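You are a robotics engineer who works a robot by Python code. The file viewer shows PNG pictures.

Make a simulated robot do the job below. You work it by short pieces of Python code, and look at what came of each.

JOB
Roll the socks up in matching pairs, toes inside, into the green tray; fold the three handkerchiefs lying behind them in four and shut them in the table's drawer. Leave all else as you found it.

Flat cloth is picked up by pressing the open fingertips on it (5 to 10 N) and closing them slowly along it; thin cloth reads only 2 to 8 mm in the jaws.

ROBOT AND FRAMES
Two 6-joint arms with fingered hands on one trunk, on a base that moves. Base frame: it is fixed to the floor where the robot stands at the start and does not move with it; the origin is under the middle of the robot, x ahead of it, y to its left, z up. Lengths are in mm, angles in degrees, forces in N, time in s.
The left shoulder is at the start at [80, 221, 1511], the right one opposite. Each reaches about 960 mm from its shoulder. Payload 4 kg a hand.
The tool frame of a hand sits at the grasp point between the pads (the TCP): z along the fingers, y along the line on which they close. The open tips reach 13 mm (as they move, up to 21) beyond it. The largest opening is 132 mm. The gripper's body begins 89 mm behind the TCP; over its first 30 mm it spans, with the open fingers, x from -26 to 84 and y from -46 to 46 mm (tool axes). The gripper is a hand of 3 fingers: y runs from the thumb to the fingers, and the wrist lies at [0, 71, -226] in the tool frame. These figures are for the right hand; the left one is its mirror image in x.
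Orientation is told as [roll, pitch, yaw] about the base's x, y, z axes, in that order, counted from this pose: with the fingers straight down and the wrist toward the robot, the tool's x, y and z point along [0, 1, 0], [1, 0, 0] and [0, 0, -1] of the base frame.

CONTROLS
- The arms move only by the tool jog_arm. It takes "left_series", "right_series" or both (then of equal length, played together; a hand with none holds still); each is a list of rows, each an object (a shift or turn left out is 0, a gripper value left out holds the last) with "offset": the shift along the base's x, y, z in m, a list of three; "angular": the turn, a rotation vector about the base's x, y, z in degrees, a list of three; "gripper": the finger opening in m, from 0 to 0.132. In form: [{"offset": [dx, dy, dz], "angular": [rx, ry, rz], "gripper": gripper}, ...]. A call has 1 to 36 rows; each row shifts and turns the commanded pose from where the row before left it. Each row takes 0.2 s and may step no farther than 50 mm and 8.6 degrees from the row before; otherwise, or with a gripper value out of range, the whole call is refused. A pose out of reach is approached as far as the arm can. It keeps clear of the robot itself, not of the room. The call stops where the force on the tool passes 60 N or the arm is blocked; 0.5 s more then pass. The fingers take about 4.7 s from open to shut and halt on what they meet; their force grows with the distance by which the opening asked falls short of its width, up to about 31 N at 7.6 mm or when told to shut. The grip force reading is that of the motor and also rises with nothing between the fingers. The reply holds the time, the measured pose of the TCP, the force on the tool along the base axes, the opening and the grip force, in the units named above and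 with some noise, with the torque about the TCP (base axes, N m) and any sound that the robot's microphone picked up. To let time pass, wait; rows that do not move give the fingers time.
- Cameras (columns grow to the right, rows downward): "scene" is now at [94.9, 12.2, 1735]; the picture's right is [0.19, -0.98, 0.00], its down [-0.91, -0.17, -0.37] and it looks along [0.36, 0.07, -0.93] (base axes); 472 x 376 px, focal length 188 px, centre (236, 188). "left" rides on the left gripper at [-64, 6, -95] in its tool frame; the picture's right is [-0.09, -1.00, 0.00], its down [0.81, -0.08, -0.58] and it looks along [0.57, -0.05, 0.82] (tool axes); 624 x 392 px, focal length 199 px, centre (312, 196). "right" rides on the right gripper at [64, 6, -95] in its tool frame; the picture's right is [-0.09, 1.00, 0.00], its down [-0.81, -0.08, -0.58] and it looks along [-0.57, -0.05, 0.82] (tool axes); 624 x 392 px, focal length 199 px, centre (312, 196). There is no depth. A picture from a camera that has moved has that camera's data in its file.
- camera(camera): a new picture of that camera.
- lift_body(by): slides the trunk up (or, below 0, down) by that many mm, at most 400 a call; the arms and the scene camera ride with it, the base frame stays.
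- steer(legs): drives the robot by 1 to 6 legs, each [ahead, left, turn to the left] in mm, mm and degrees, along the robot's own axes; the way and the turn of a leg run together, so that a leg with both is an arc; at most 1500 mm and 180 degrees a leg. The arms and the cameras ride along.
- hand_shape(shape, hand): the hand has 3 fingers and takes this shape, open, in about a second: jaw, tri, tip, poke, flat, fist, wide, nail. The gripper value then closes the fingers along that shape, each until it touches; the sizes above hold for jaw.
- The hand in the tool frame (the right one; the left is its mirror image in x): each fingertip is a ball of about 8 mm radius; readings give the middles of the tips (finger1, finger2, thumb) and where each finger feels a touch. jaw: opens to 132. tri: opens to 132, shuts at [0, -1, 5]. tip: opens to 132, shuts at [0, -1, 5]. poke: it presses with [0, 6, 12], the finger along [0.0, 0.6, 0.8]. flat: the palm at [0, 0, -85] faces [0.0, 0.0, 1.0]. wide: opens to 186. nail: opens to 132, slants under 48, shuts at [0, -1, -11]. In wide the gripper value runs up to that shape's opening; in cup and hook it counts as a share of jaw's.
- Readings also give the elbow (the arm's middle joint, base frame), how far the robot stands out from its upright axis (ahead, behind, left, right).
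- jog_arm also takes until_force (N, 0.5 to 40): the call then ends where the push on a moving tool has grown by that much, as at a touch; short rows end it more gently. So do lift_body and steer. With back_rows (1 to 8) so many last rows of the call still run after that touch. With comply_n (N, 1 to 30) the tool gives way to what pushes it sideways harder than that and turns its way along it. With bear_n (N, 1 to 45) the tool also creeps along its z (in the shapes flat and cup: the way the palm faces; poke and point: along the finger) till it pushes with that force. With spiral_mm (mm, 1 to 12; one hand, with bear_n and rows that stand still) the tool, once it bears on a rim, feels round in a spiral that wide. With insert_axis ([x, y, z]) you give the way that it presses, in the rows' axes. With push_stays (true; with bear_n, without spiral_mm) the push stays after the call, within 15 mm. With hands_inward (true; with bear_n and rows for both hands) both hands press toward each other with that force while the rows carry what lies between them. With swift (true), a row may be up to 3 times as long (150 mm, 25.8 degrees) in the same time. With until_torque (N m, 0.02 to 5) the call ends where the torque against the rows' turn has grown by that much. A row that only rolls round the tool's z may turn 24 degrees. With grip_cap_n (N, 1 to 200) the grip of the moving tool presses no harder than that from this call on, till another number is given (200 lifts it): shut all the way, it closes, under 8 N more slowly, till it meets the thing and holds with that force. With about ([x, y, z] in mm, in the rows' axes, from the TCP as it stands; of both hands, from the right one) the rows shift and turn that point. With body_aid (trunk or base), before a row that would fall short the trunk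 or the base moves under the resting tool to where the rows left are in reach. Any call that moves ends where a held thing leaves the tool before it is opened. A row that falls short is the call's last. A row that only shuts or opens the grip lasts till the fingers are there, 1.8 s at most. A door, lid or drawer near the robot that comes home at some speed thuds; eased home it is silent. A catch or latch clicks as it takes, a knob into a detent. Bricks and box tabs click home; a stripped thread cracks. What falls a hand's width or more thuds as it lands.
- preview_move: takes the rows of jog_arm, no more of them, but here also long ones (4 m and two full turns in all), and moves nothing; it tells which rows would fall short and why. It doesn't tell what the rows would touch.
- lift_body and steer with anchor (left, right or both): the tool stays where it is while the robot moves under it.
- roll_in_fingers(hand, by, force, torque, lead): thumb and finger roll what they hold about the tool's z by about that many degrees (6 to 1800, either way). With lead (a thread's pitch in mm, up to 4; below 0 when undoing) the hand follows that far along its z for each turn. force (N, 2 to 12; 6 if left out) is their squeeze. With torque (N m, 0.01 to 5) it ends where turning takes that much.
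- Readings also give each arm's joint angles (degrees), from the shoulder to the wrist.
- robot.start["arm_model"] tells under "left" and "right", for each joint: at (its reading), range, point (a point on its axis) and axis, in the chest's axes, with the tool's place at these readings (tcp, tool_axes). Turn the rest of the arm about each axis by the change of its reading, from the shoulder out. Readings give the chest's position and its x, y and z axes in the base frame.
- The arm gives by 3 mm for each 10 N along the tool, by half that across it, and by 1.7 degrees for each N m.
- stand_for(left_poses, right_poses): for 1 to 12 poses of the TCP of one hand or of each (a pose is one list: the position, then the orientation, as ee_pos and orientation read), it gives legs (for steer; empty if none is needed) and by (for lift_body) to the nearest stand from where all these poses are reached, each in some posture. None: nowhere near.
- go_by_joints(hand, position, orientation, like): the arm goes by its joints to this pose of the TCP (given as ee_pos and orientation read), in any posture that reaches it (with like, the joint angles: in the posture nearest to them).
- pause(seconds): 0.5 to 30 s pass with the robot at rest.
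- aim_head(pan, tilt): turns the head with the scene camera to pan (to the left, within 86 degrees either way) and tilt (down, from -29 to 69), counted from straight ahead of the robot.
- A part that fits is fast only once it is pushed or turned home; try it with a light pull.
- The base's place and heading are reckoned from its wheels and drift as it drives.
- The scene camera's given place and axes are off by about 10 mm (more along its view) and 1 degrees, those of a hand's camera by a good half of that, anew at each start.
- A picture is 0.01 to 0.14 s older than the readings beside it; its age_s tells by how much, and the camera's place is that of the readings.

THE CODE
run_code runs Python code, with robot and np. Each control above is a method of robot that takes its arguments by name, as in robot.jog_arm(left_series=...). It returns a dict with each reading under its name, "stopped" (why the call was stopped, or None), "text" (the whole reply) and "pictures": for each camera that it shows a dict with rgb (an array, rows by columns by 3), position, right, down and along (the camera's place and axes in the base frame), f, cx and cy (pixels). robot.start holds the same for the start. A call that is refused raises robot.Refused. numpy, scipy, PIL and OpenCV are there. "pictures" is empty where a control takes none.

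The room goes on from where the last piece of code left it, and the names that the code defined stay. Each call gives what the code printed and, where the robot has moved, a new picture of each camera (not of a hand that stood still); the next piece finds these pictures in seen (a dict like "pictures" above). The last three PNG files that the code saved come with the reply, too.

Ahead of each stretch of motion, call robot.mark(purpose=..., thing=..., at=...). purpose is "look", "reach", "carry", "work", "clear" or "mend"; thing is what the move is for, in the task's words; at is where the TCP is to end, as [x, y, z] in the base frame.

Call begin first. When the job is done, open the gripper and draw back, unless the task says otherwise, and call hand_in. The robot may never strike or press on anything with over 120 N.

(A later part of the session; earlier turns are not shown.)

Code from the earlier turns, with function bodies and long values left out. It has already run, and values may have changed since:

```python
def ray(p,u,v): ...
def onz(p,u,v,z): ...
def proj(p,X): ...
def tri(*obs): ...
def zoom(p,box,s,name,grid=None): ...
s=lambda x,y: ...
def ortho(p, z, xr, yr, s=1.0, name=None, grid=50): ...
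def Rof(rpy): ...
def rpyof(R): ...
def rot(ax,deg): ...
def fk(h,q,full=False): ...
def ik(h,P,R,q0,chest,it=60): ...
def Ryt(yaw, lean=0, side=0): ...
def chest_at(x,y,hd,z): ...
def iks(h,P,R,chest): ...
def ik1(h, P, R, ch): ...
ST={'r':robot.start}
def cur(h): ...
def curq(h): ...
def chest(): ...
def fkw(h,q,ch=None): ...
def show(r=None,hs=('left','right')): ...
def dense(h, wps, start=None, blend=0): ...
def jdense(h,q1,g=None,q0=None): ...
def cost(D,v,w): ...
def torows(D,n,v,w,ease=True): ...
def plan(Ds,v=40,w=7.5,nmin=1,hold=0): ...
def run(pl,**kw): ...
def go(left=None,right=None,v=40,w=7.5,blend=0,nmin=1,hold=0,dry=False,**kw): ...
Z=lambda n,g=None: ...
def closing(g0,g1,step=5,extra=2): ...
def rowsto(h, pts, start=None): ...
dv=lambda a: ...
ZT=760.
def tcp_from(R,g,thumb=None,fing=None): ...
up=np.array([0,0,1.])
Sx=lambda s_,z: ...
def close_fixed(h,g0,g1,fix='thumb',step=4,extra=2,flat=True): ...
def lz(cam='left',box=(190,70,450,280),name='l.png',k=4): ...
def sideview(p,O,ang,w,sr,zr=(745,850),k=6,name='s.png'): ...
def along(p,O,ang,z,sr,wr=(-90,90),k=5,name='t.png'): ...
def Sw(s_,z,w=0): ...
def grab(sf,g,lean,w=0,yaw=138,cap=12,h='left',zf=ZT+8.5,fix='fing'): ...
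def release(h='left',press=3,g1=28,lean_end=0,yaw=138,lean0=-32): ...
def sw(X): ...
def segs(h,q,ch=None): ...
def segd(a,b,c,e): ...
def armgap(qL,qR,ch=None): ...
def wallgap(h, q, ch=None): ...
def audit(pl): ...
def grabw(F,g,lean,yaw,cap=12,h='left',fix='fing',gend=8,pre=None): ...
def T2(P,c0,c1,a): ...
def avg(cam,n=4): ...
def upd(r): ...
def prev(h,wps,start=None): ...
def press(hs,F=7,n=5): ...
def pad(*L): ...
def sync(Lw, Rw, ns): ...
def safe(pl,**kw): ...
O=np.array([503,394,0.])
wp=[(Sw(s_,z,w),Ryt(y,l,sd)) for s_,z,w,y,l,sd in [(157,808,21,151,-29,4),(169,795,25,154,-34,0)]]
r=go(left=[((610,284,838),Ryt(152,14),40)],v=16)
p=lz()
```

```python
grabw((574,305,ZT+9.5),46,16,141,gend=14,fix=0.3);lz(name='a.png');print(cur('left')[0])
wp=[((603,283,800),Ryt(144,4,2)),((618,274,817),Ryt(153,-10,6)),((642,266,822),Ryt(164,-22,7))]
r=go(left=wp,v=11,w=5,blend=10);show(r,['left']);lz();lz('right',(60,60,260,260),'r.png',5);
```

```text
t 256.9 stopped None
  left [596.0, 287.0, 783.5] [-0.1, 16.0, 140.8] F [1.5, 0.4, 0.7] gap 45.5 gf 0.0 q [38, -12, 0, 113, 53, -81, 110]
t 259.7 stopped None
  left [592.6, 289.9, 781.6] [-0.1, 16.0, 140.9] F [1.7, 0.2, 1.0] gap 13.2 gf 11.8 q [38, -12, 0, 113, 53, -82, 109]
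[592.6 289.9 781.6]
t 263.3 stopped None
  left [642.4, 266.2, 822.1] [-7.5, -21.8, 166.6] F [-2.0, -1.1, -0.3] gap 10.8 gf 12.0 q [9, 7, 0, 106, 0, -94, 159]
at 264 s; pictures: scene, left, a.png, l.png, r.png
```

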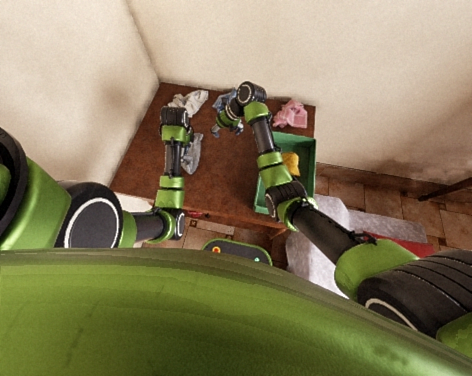

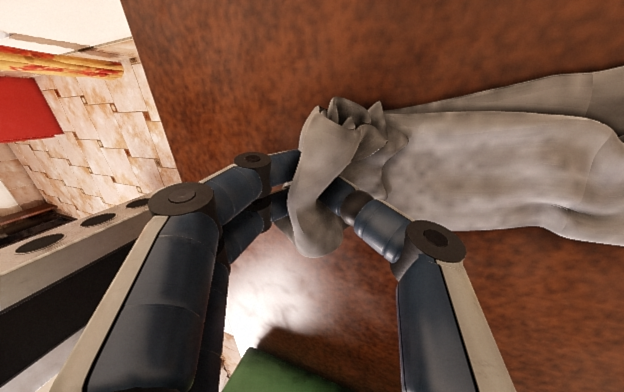

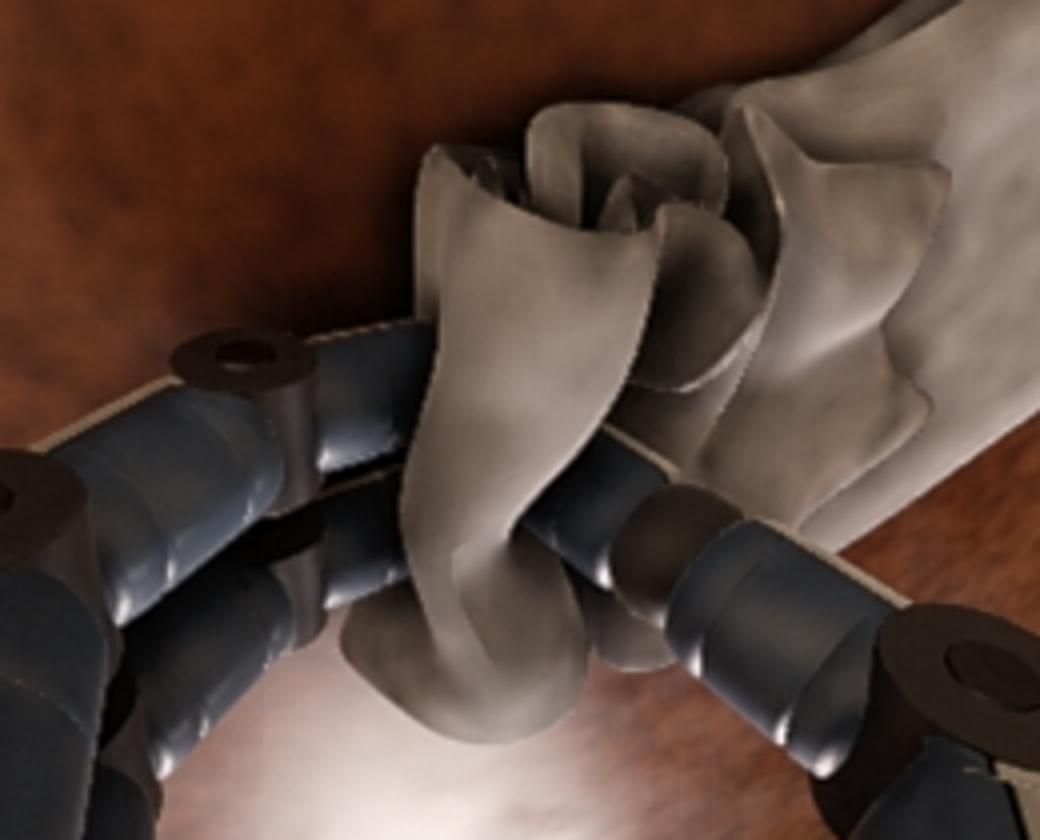

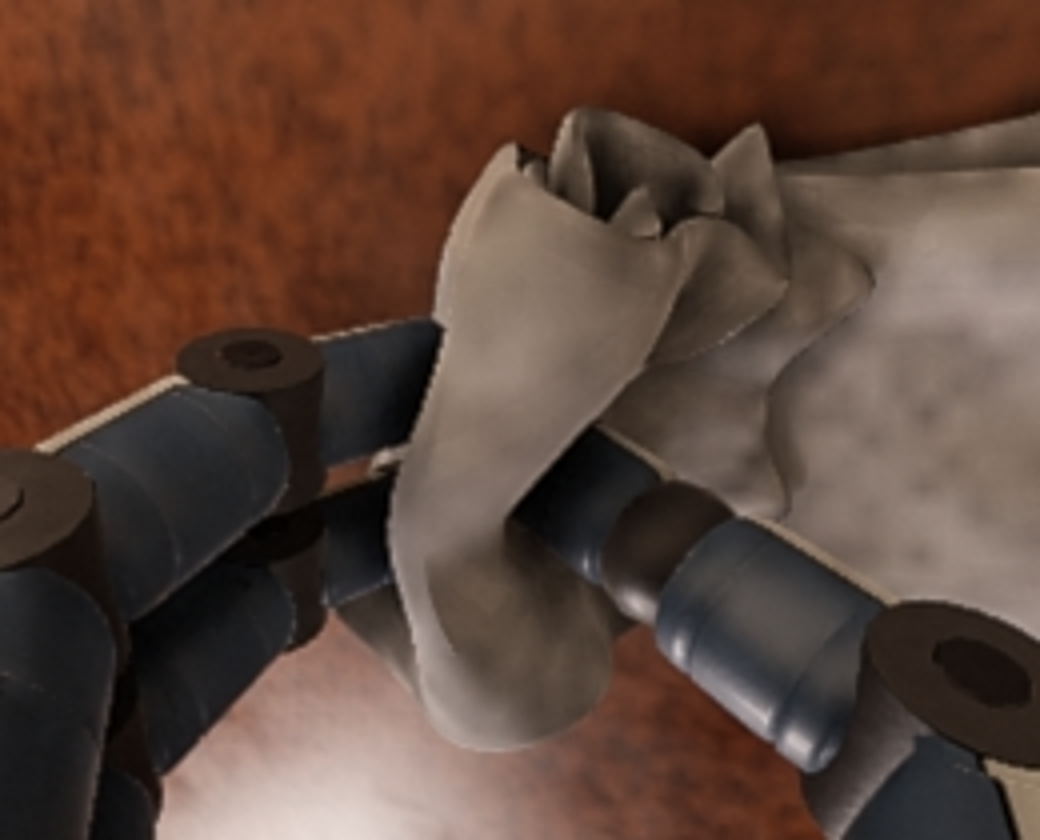

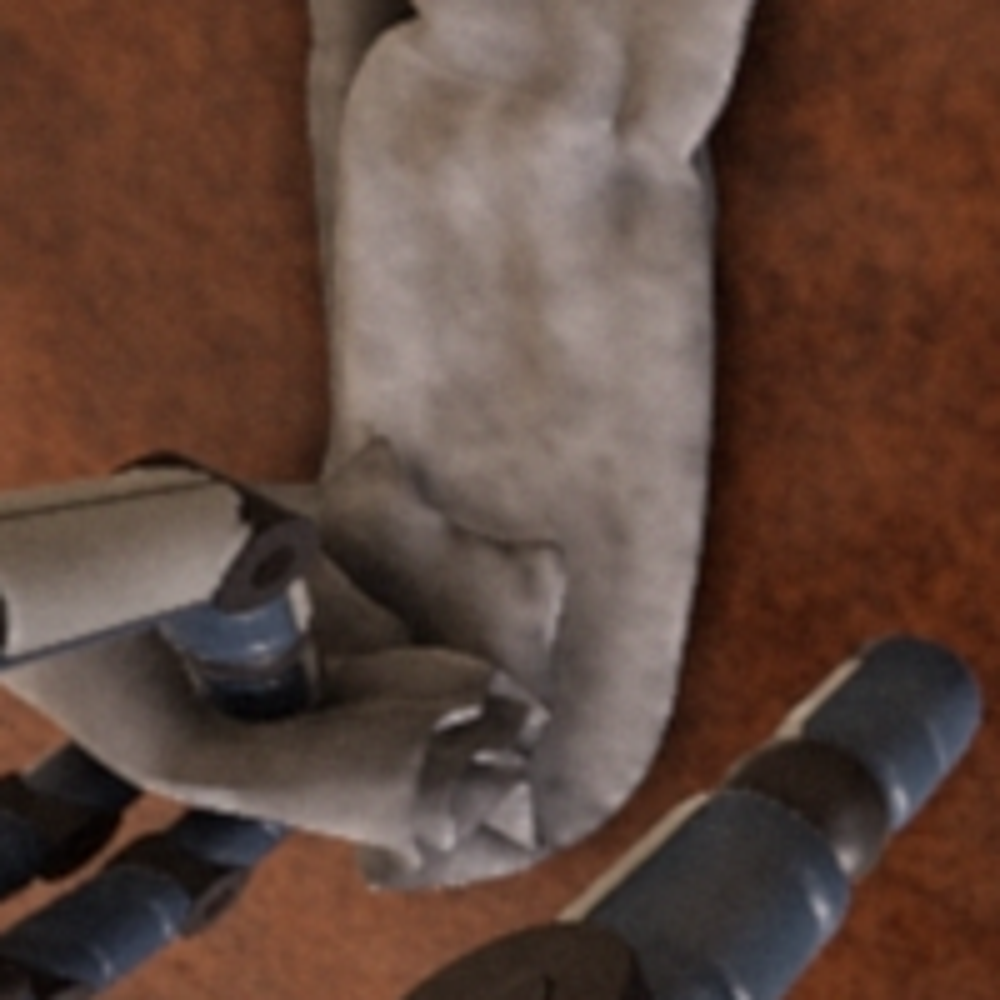

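```python
robot.mark(purpose='mend',thing='grey socks (tuck the toe in)',at=[600,284,786])
wp=[((620,273,817),Ryt(154,-10,5)),((604,282,800),Ryt(146,3,2)),((597,287,786),Ryt(144,10,0))]
r=go(left=wp,v=11,w=6,blend=10)
P,R=cur('left')
pts=[(P+up*(k*1.5)+dv(-36)*k*2,Ryt(144,10-k*2),11+k*5) for k in range(1,6)]
P=pts[-1][0];pts+=[(P+up*12,Ryt(145,-1),36),(P+up*32+dv(-36)*8,Ryt(146,-2),34),(P+up*48+dv(-36)*16,Ryt(147,-3),32)]
r=upd(robot.jog_arm(left_series=rowsto('left',pts)));show(r,['left'])
p=lz();ortho(p,780,(520,780),(160,380),3.8,'t.png',grid=20);pr_=lz('right',(60,100,260,300),'r.png',5);
```

```text
t 268.4 stopped None
  left [617.9, 271.7, 840.8] [-0.2, -3.0, 146.8] F [-0.3, -0.2, -0.3] gap 31.2 gf 0.0 q [22, -3, 0, 120, 27, -91, 137]
at 268 s; pictures: scene, left, l.png, t.png, r.png
```

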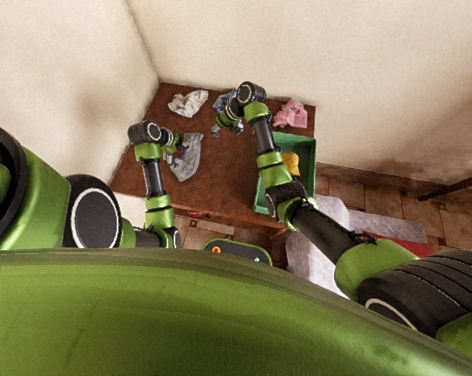

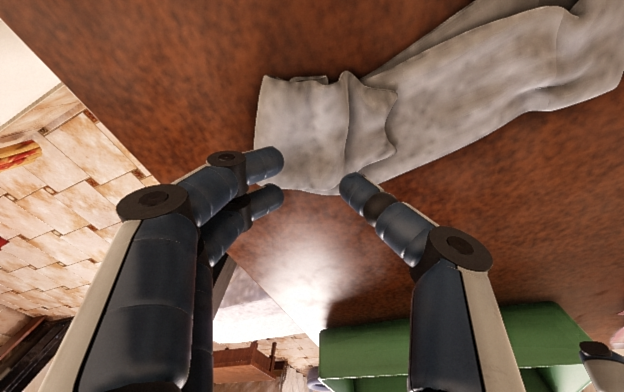

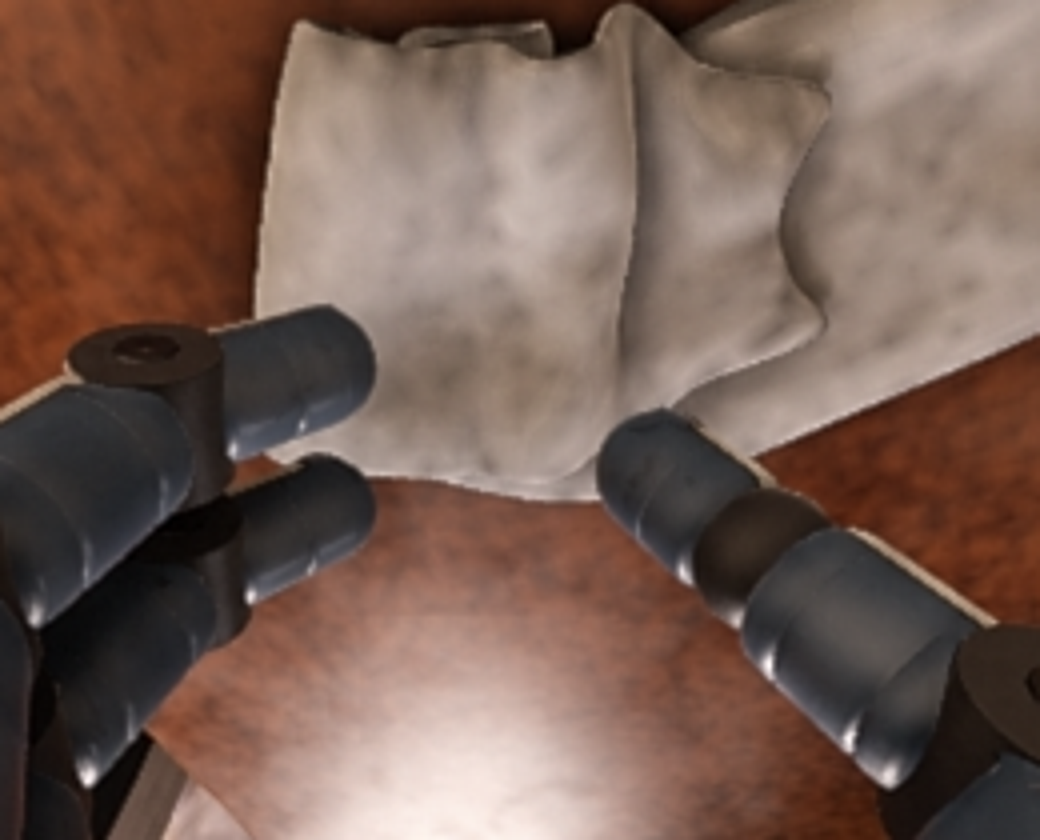

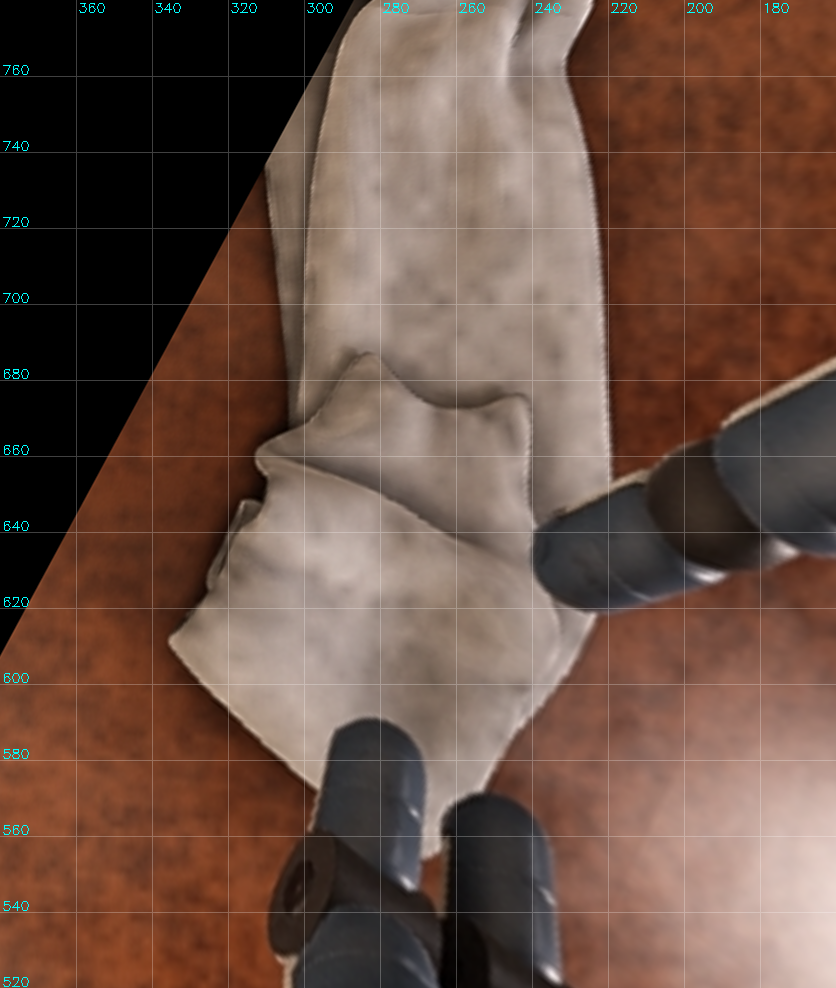

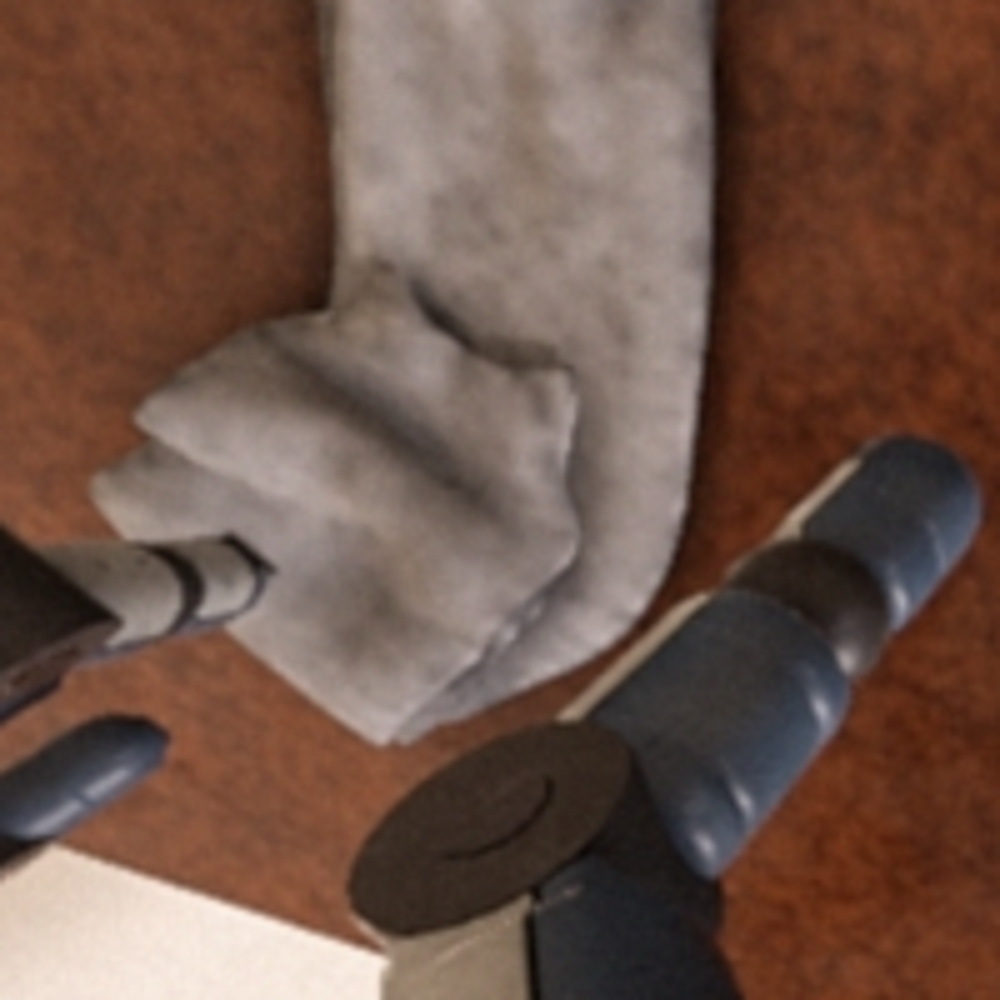

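```python
grabw((621,288,785),27,-8,150,gend=8);lz(name='a.png');P=cur('left')[0];print(P)
u=dv(-32);P=P*[1,1,0]
wp=[(P+u*s_+up*z,Ryt(150,l)) for s_,z,l in [(-6,806,-14),(-18,822,-28),(-24,825,-42)]]
r=go(left=wp,v=11,w=6,blend=10);show(r,['left']);lz();lz('right',(60,100,260,300),'r.png',5);
```

```text
t 270.0 stopped None
  left [639.8, 277.1, 786.9] [0.1, -8.1, 150.2] F [-0.3, -0.7, 0.4] gap 28.6 gf 0.1 q [19, 0, 0, 108, 22, -84, 139]
t 272.1 stopped None
  left [631.8, 281.5, 787.9] [0.1, -8.1, 150.2] F [-0.3, -0.9, -0.3] gap 6.6 gf 11.7 q [20, 0, 0, 109, 22, -85, 138]
[631.8 281.5 787.9]
t 274.7 stopped None
  left [611.5, 294.5, 825.5] [-0.2, -41.9, 150.2] F [-3.0, -2.3, -0.5] gap 3.7 gf 11.5 q [10, 13, 0, 96, -1, -110, 145]
at 275 s; pictures: scene, left, a.png, l.png, r.png
```

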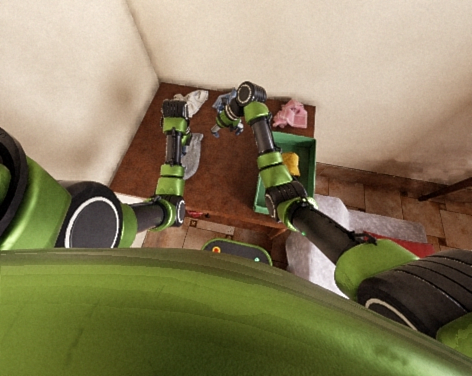

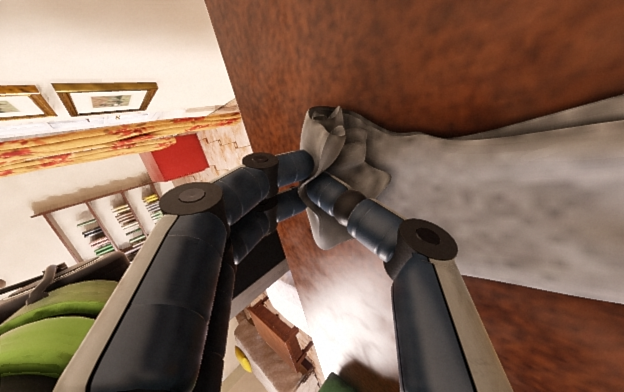

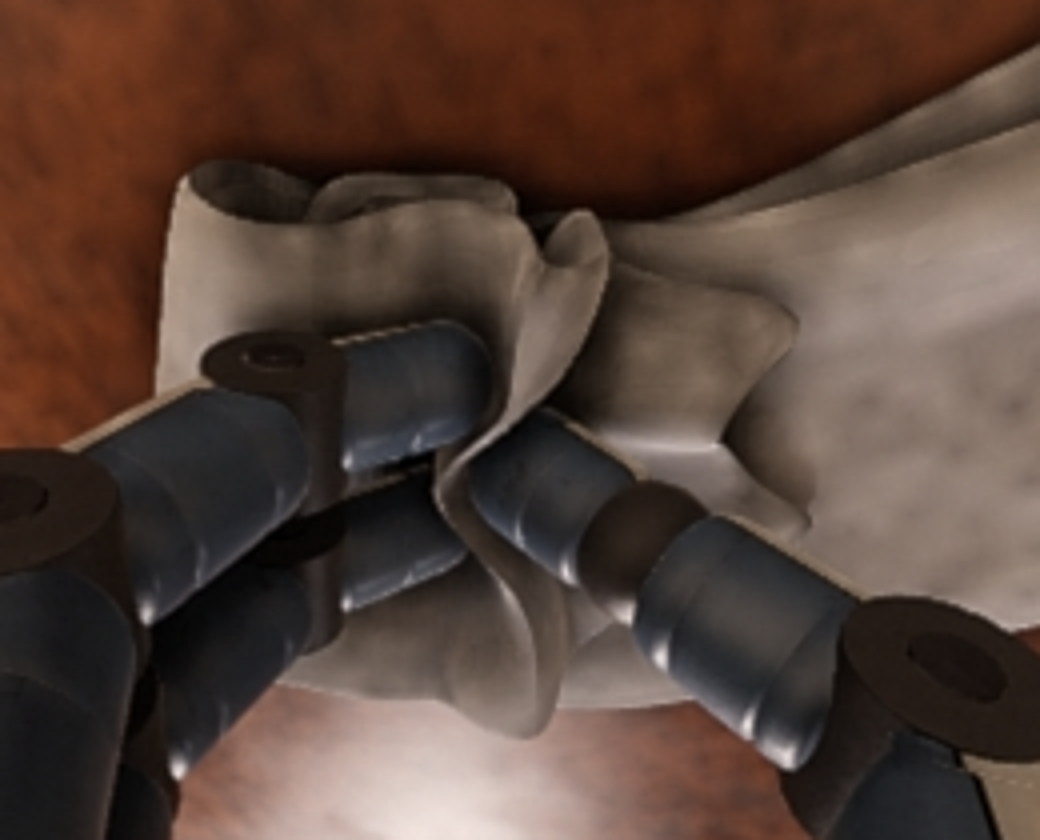

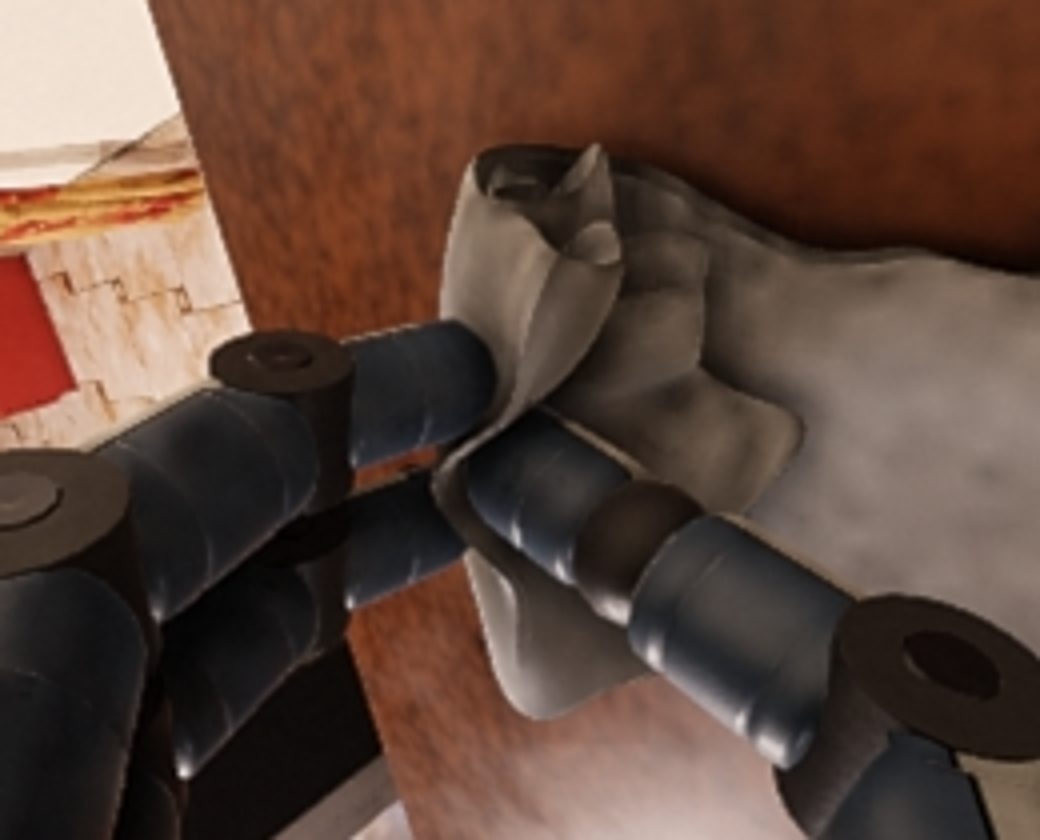

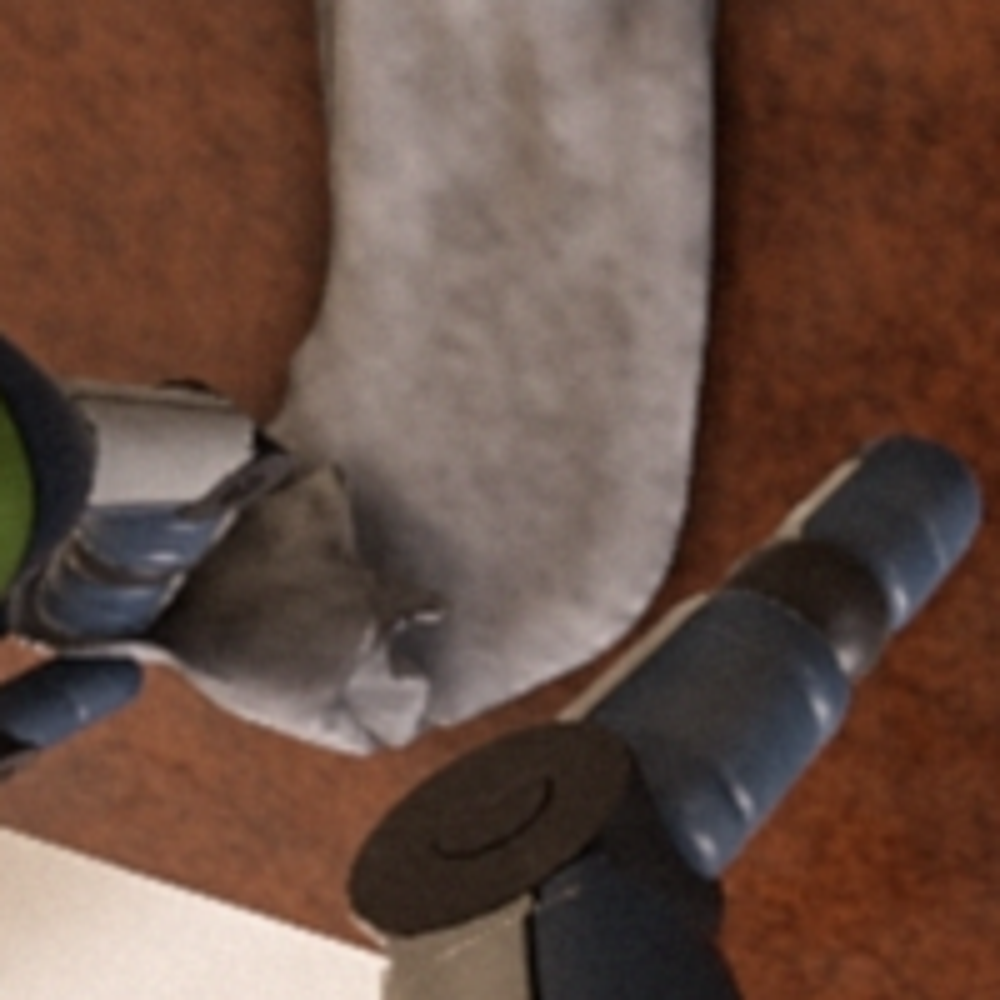

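```python
print(cur('left'))
a=avg('left',3); b=avg('right',3); c=avg('scene',3)
from PIL import Image
Image.fromarray(a['rgb'].astype(np.uint8)).resize((1248,784)).save('l.png')
Image.fromarray(b['rgb'].astype(np.uint8)).resize((1248,784)).save('r.png')
Image.fromarray(c['rgb'].astype(np.uint8)).resize((1416,1128)).save('s.png')
```

```text
(array([611.5, 294.5, 825.5]), array([[-0.49899384, -0.64588785, -0.57778373],
       [-0.86660164,  0.36990346,  0.33492244],
       [-0.00259813,  0.66783256, -0.74430701]]))
at 275 s; pictures: l.png, r.png, s.png
```

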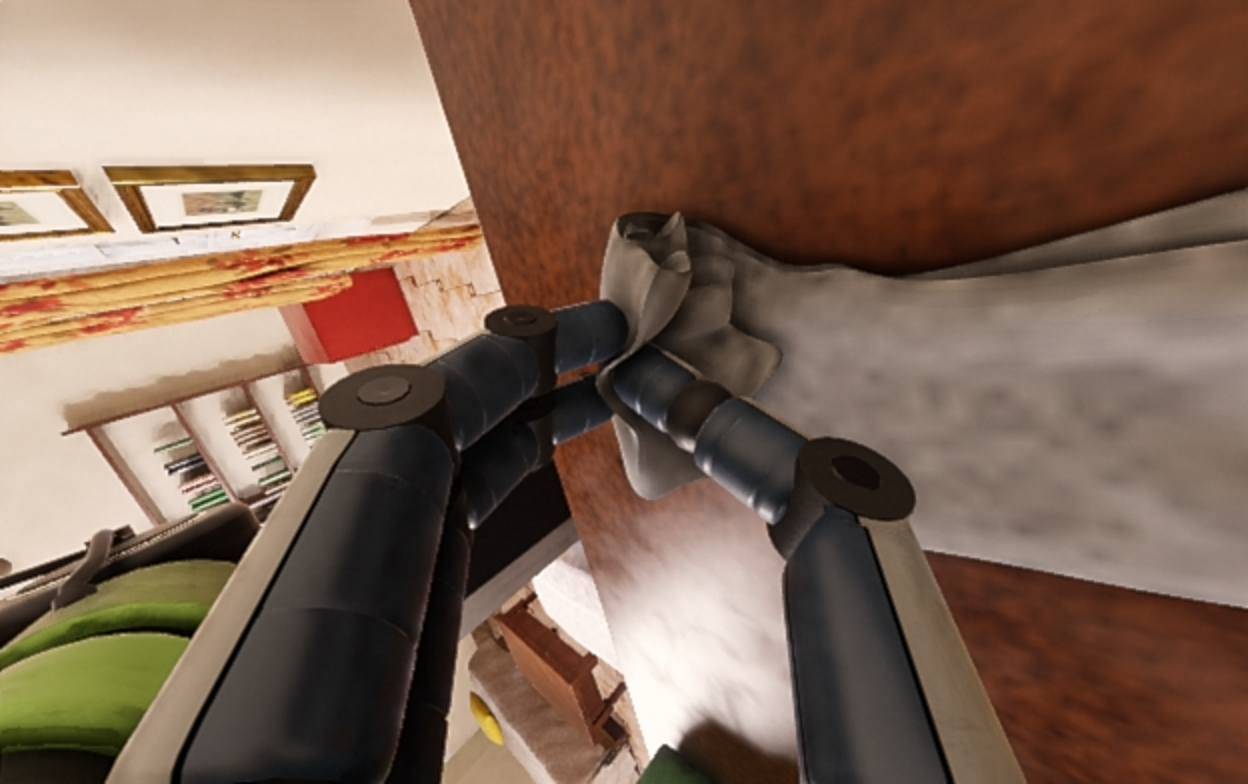

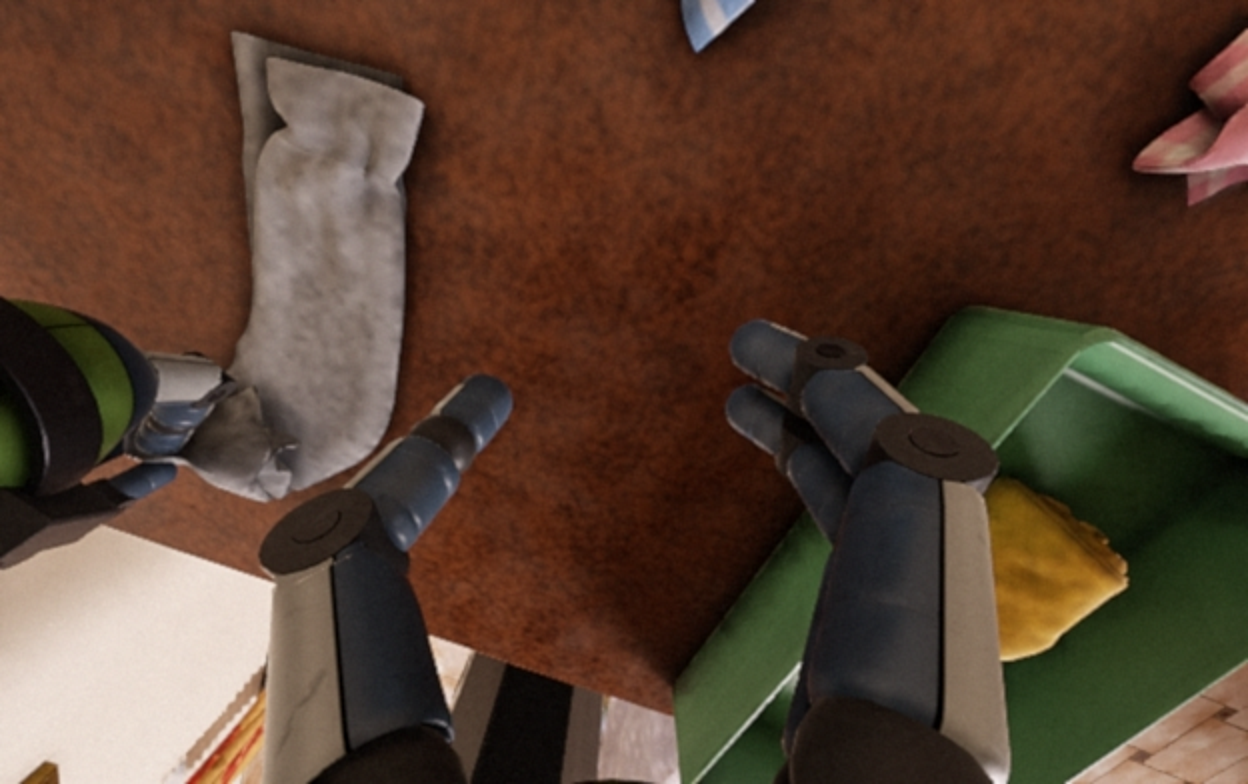

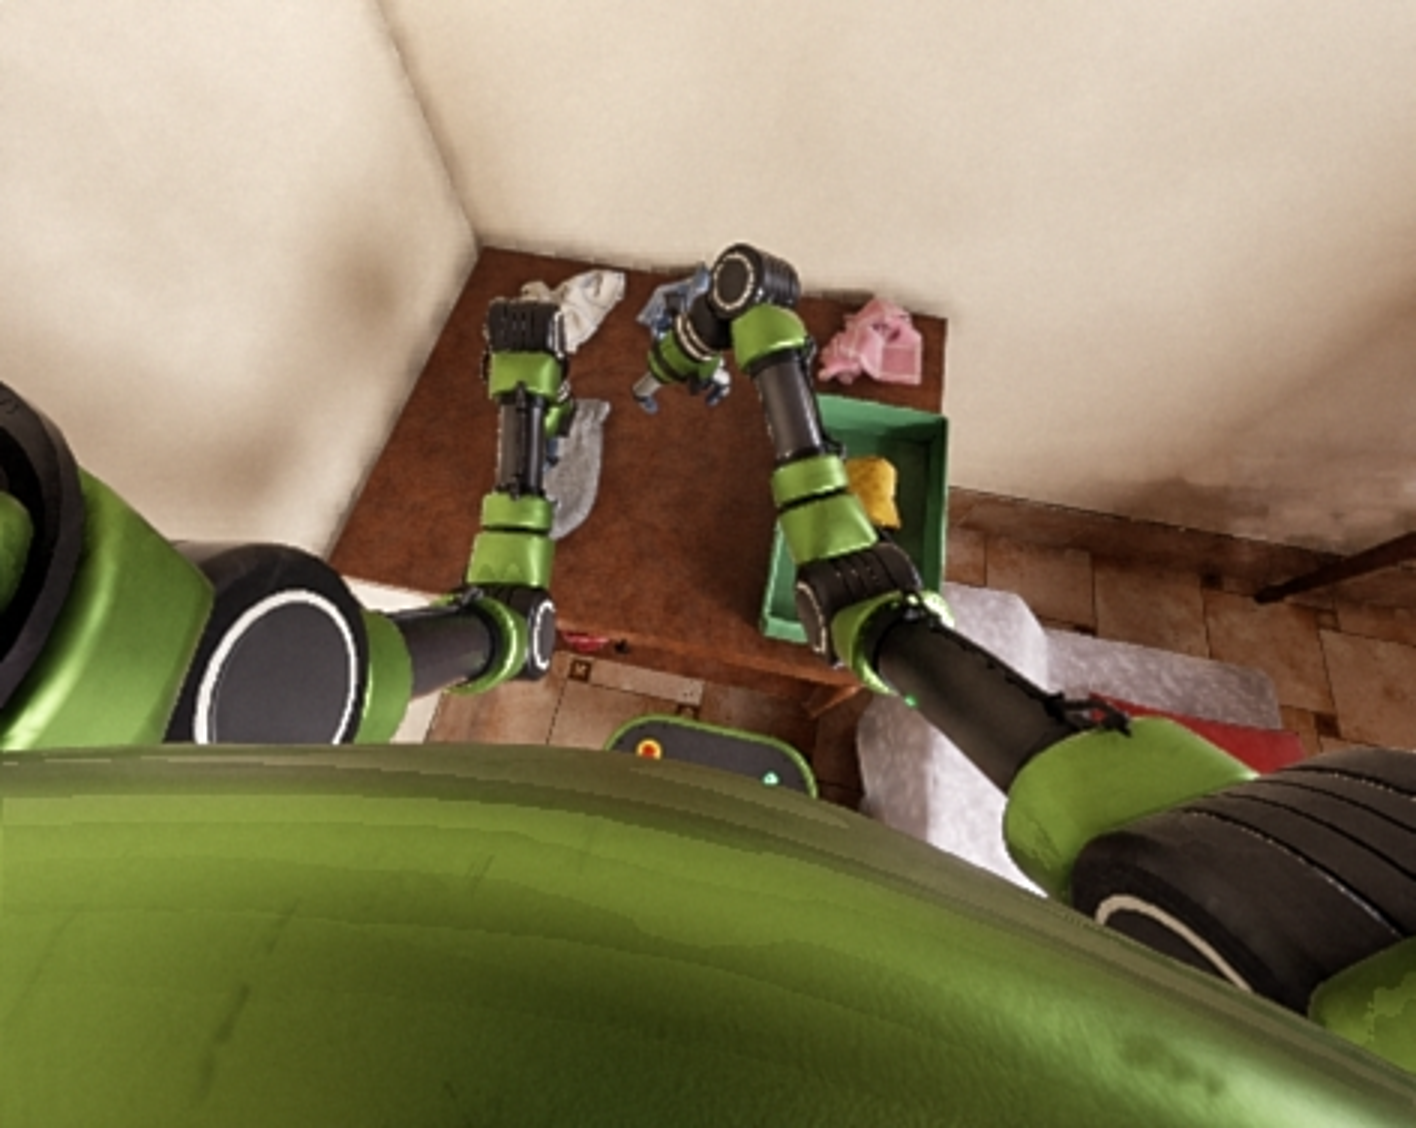

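```python
zoom(a,(270,90,420,270),6,'l.png');zoom(b,(40,150,200,270),7,'r.png')
```

```text
at 275 s; pictures: l.png, r.png
```

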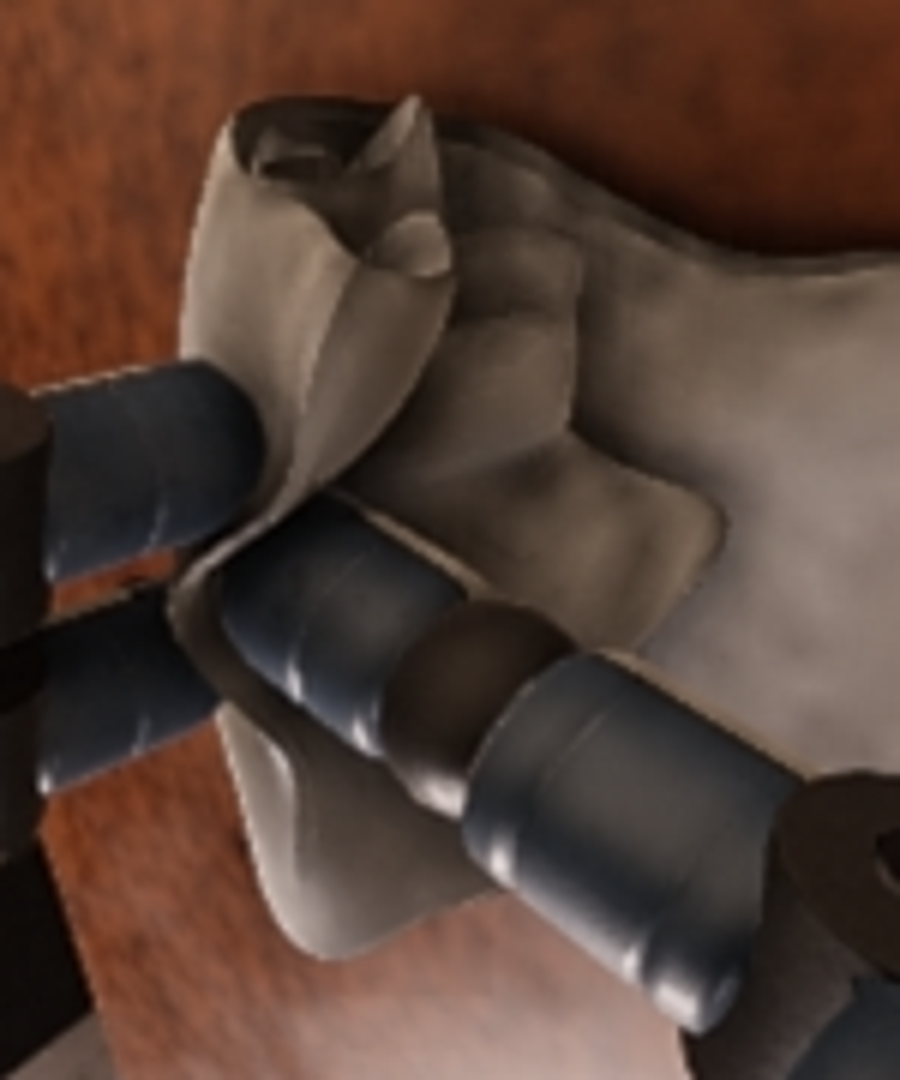

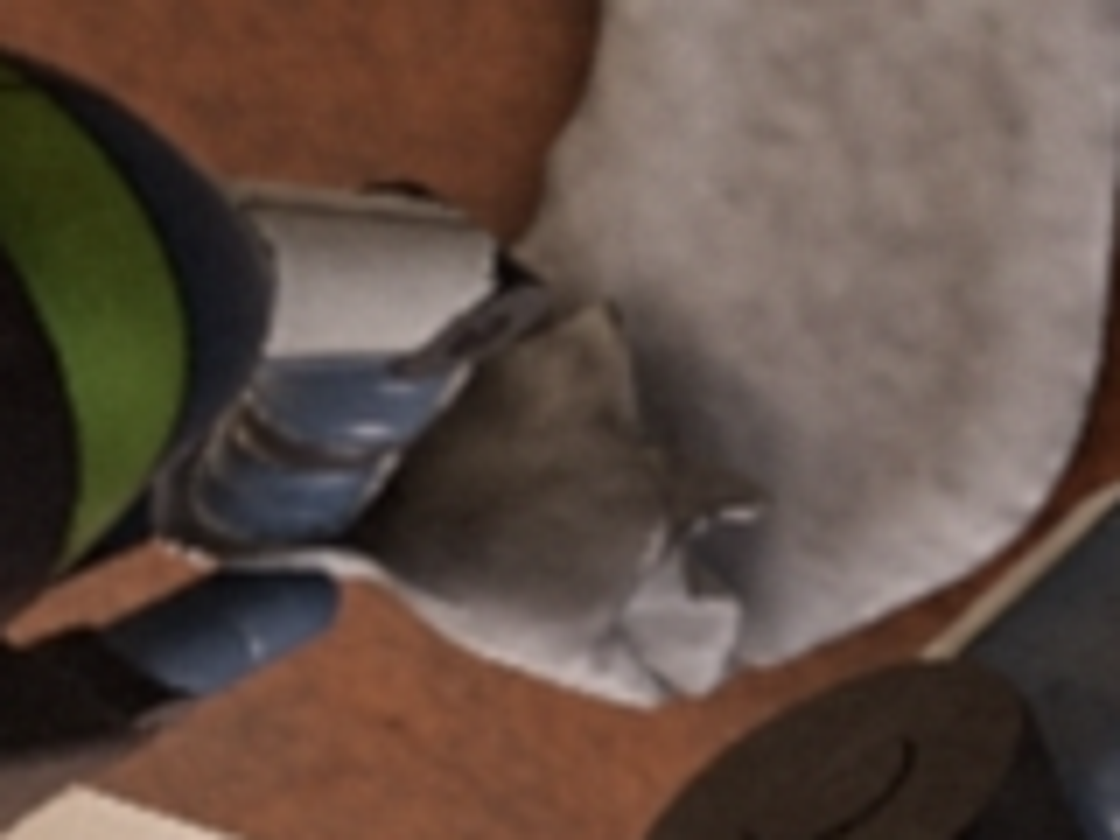

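```python
print(tri((a,390,178.3),(b,125.7,194.3)))
print(onz(a,390,178.3,775),onz(a,390,178.3,790),onz(b,125.7,194.3,775),onz(b,125.7,194.3,790))
print(ST['r']['left_fingertips'])
```

```text
(array([628.64677157, 282.05029609, 773.27312974]), [4.014933511872482, 4.014933511872406])
[633.86565369 283.76377568 775.        ] [641.07600697 288.13262751 790.        ] [625.05632947 281.50914874 775.        ] [635.56667998 268.57633675 790.        ]
[[-12.2, 7.0, 3.5], [12.2, 7.9, 3.9], [0.2, -5.1, 2.2]]
at 275 s; pictures: none, as the robot has not moved
```

```python
robot.mark(purpose='mend',thing='grey socks',at=[652,269,800])
r=go(left=[((632,282,826),Ryt(150,-42)),((650,270.5,818),Ryt(150,-42))],v=14,blend=12);show(r,['left'])
a=avg('left',3); b=avg('right',3)
zoom(a,(270,90,420,270),6,'l.png');zoom(b,(40,130,220,270),6,'r.png')
```

```text
t 276.1 stopped None
  left [649.9, 270.4, 817.3] [-0.1, -42.0, 150.2] F [-3.2, -1.8, -0.1] gap 3.7 gf 12.2 q [7, 18, 0, 86, -1, -106, 148]
at 276 s; pictures: scene, left, l.png, r.png
```

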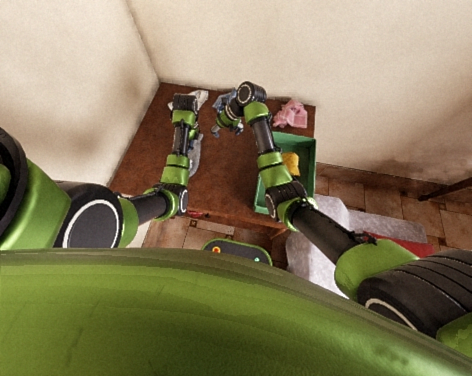

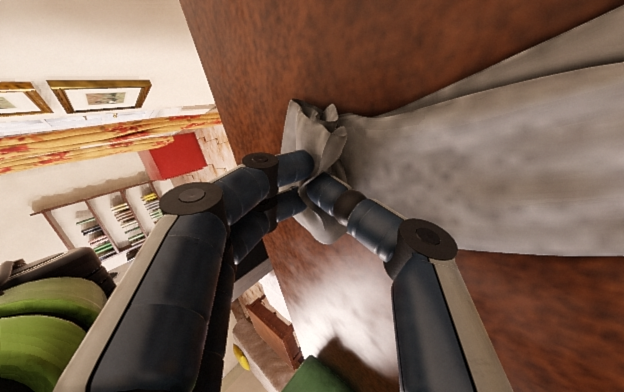

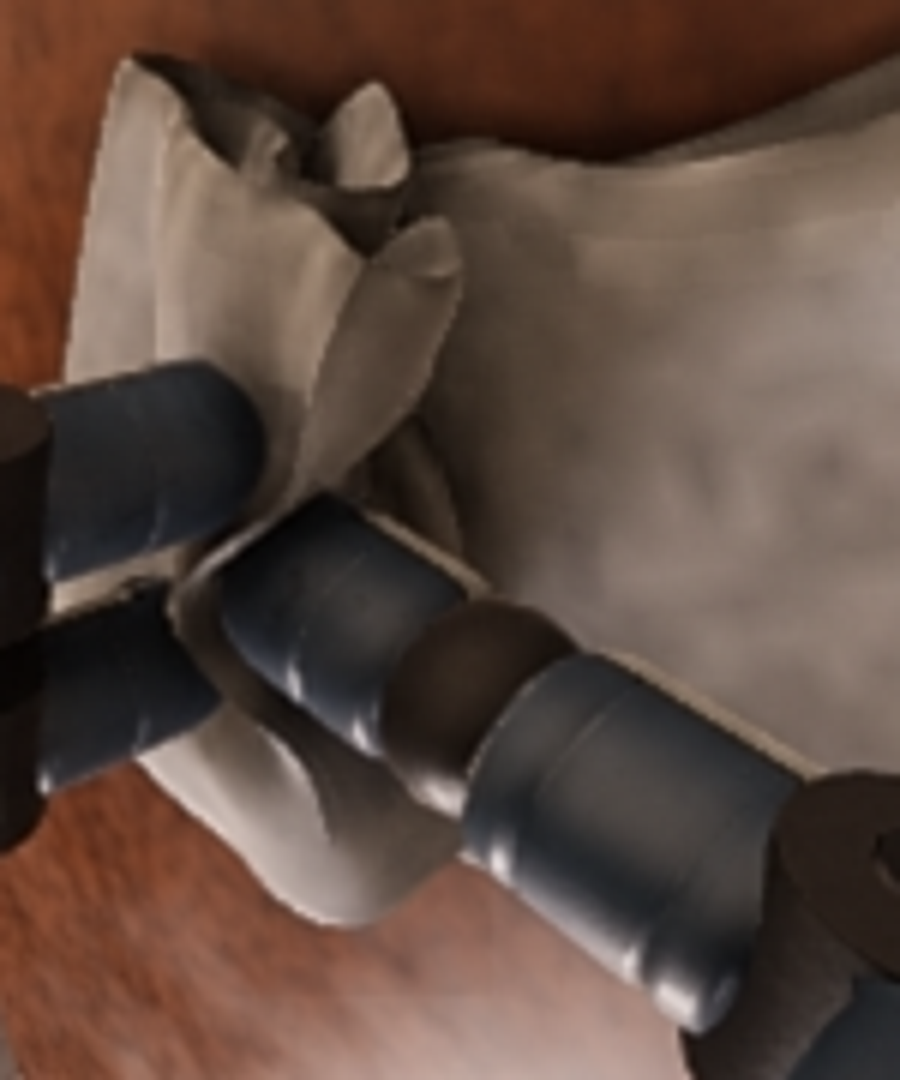

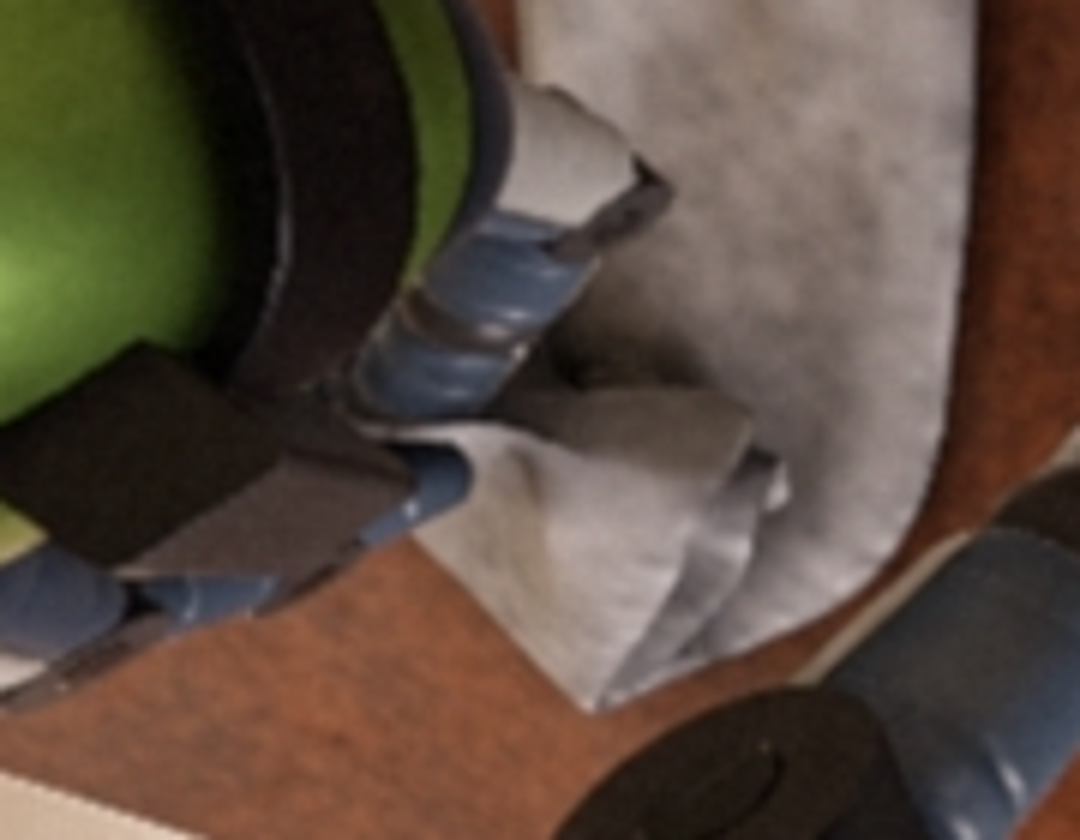

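```python
r=go(left=[((657,267,805),Ryt(153,-39)),((656,267,792),Ryt(155,-35))],v=12,blend=8);show(r,['left'])
a0=avg('left',2);b0=avg('right',2)
r=release(press=4,lean0=-35,yaw=155,g1=30)
r=go(left=[((625,278,845),Ryt(150,10),46)],v=25);show(r,['left'])
a=avg('left',3); b=avg('right',3)
zoom(a,(200,70,460,300),4,'l.png');zoom(b,(40,130,220,270),6,'r.png')
```

```text
t 277.4 stopped None
  left [656.6, 267.2, 792.6] [0.3, -35.1, 154.4] F [-2.5, -2.1, 0.5] gap 3.7 gf 11.8 q [9, 16, 0, 87, 3, -99, 152]
t 281.1 stopped None
  left [625.2, 277.7, 844.8] [0.2, 10.3, 150.3] F [1.7, -0.1, -0.2] gap 45.1 gf 0.0 q [29, -7, 0, 122, 39, -81, 133]
at 281 s; pictures: scene, left, l.png, r.png
```

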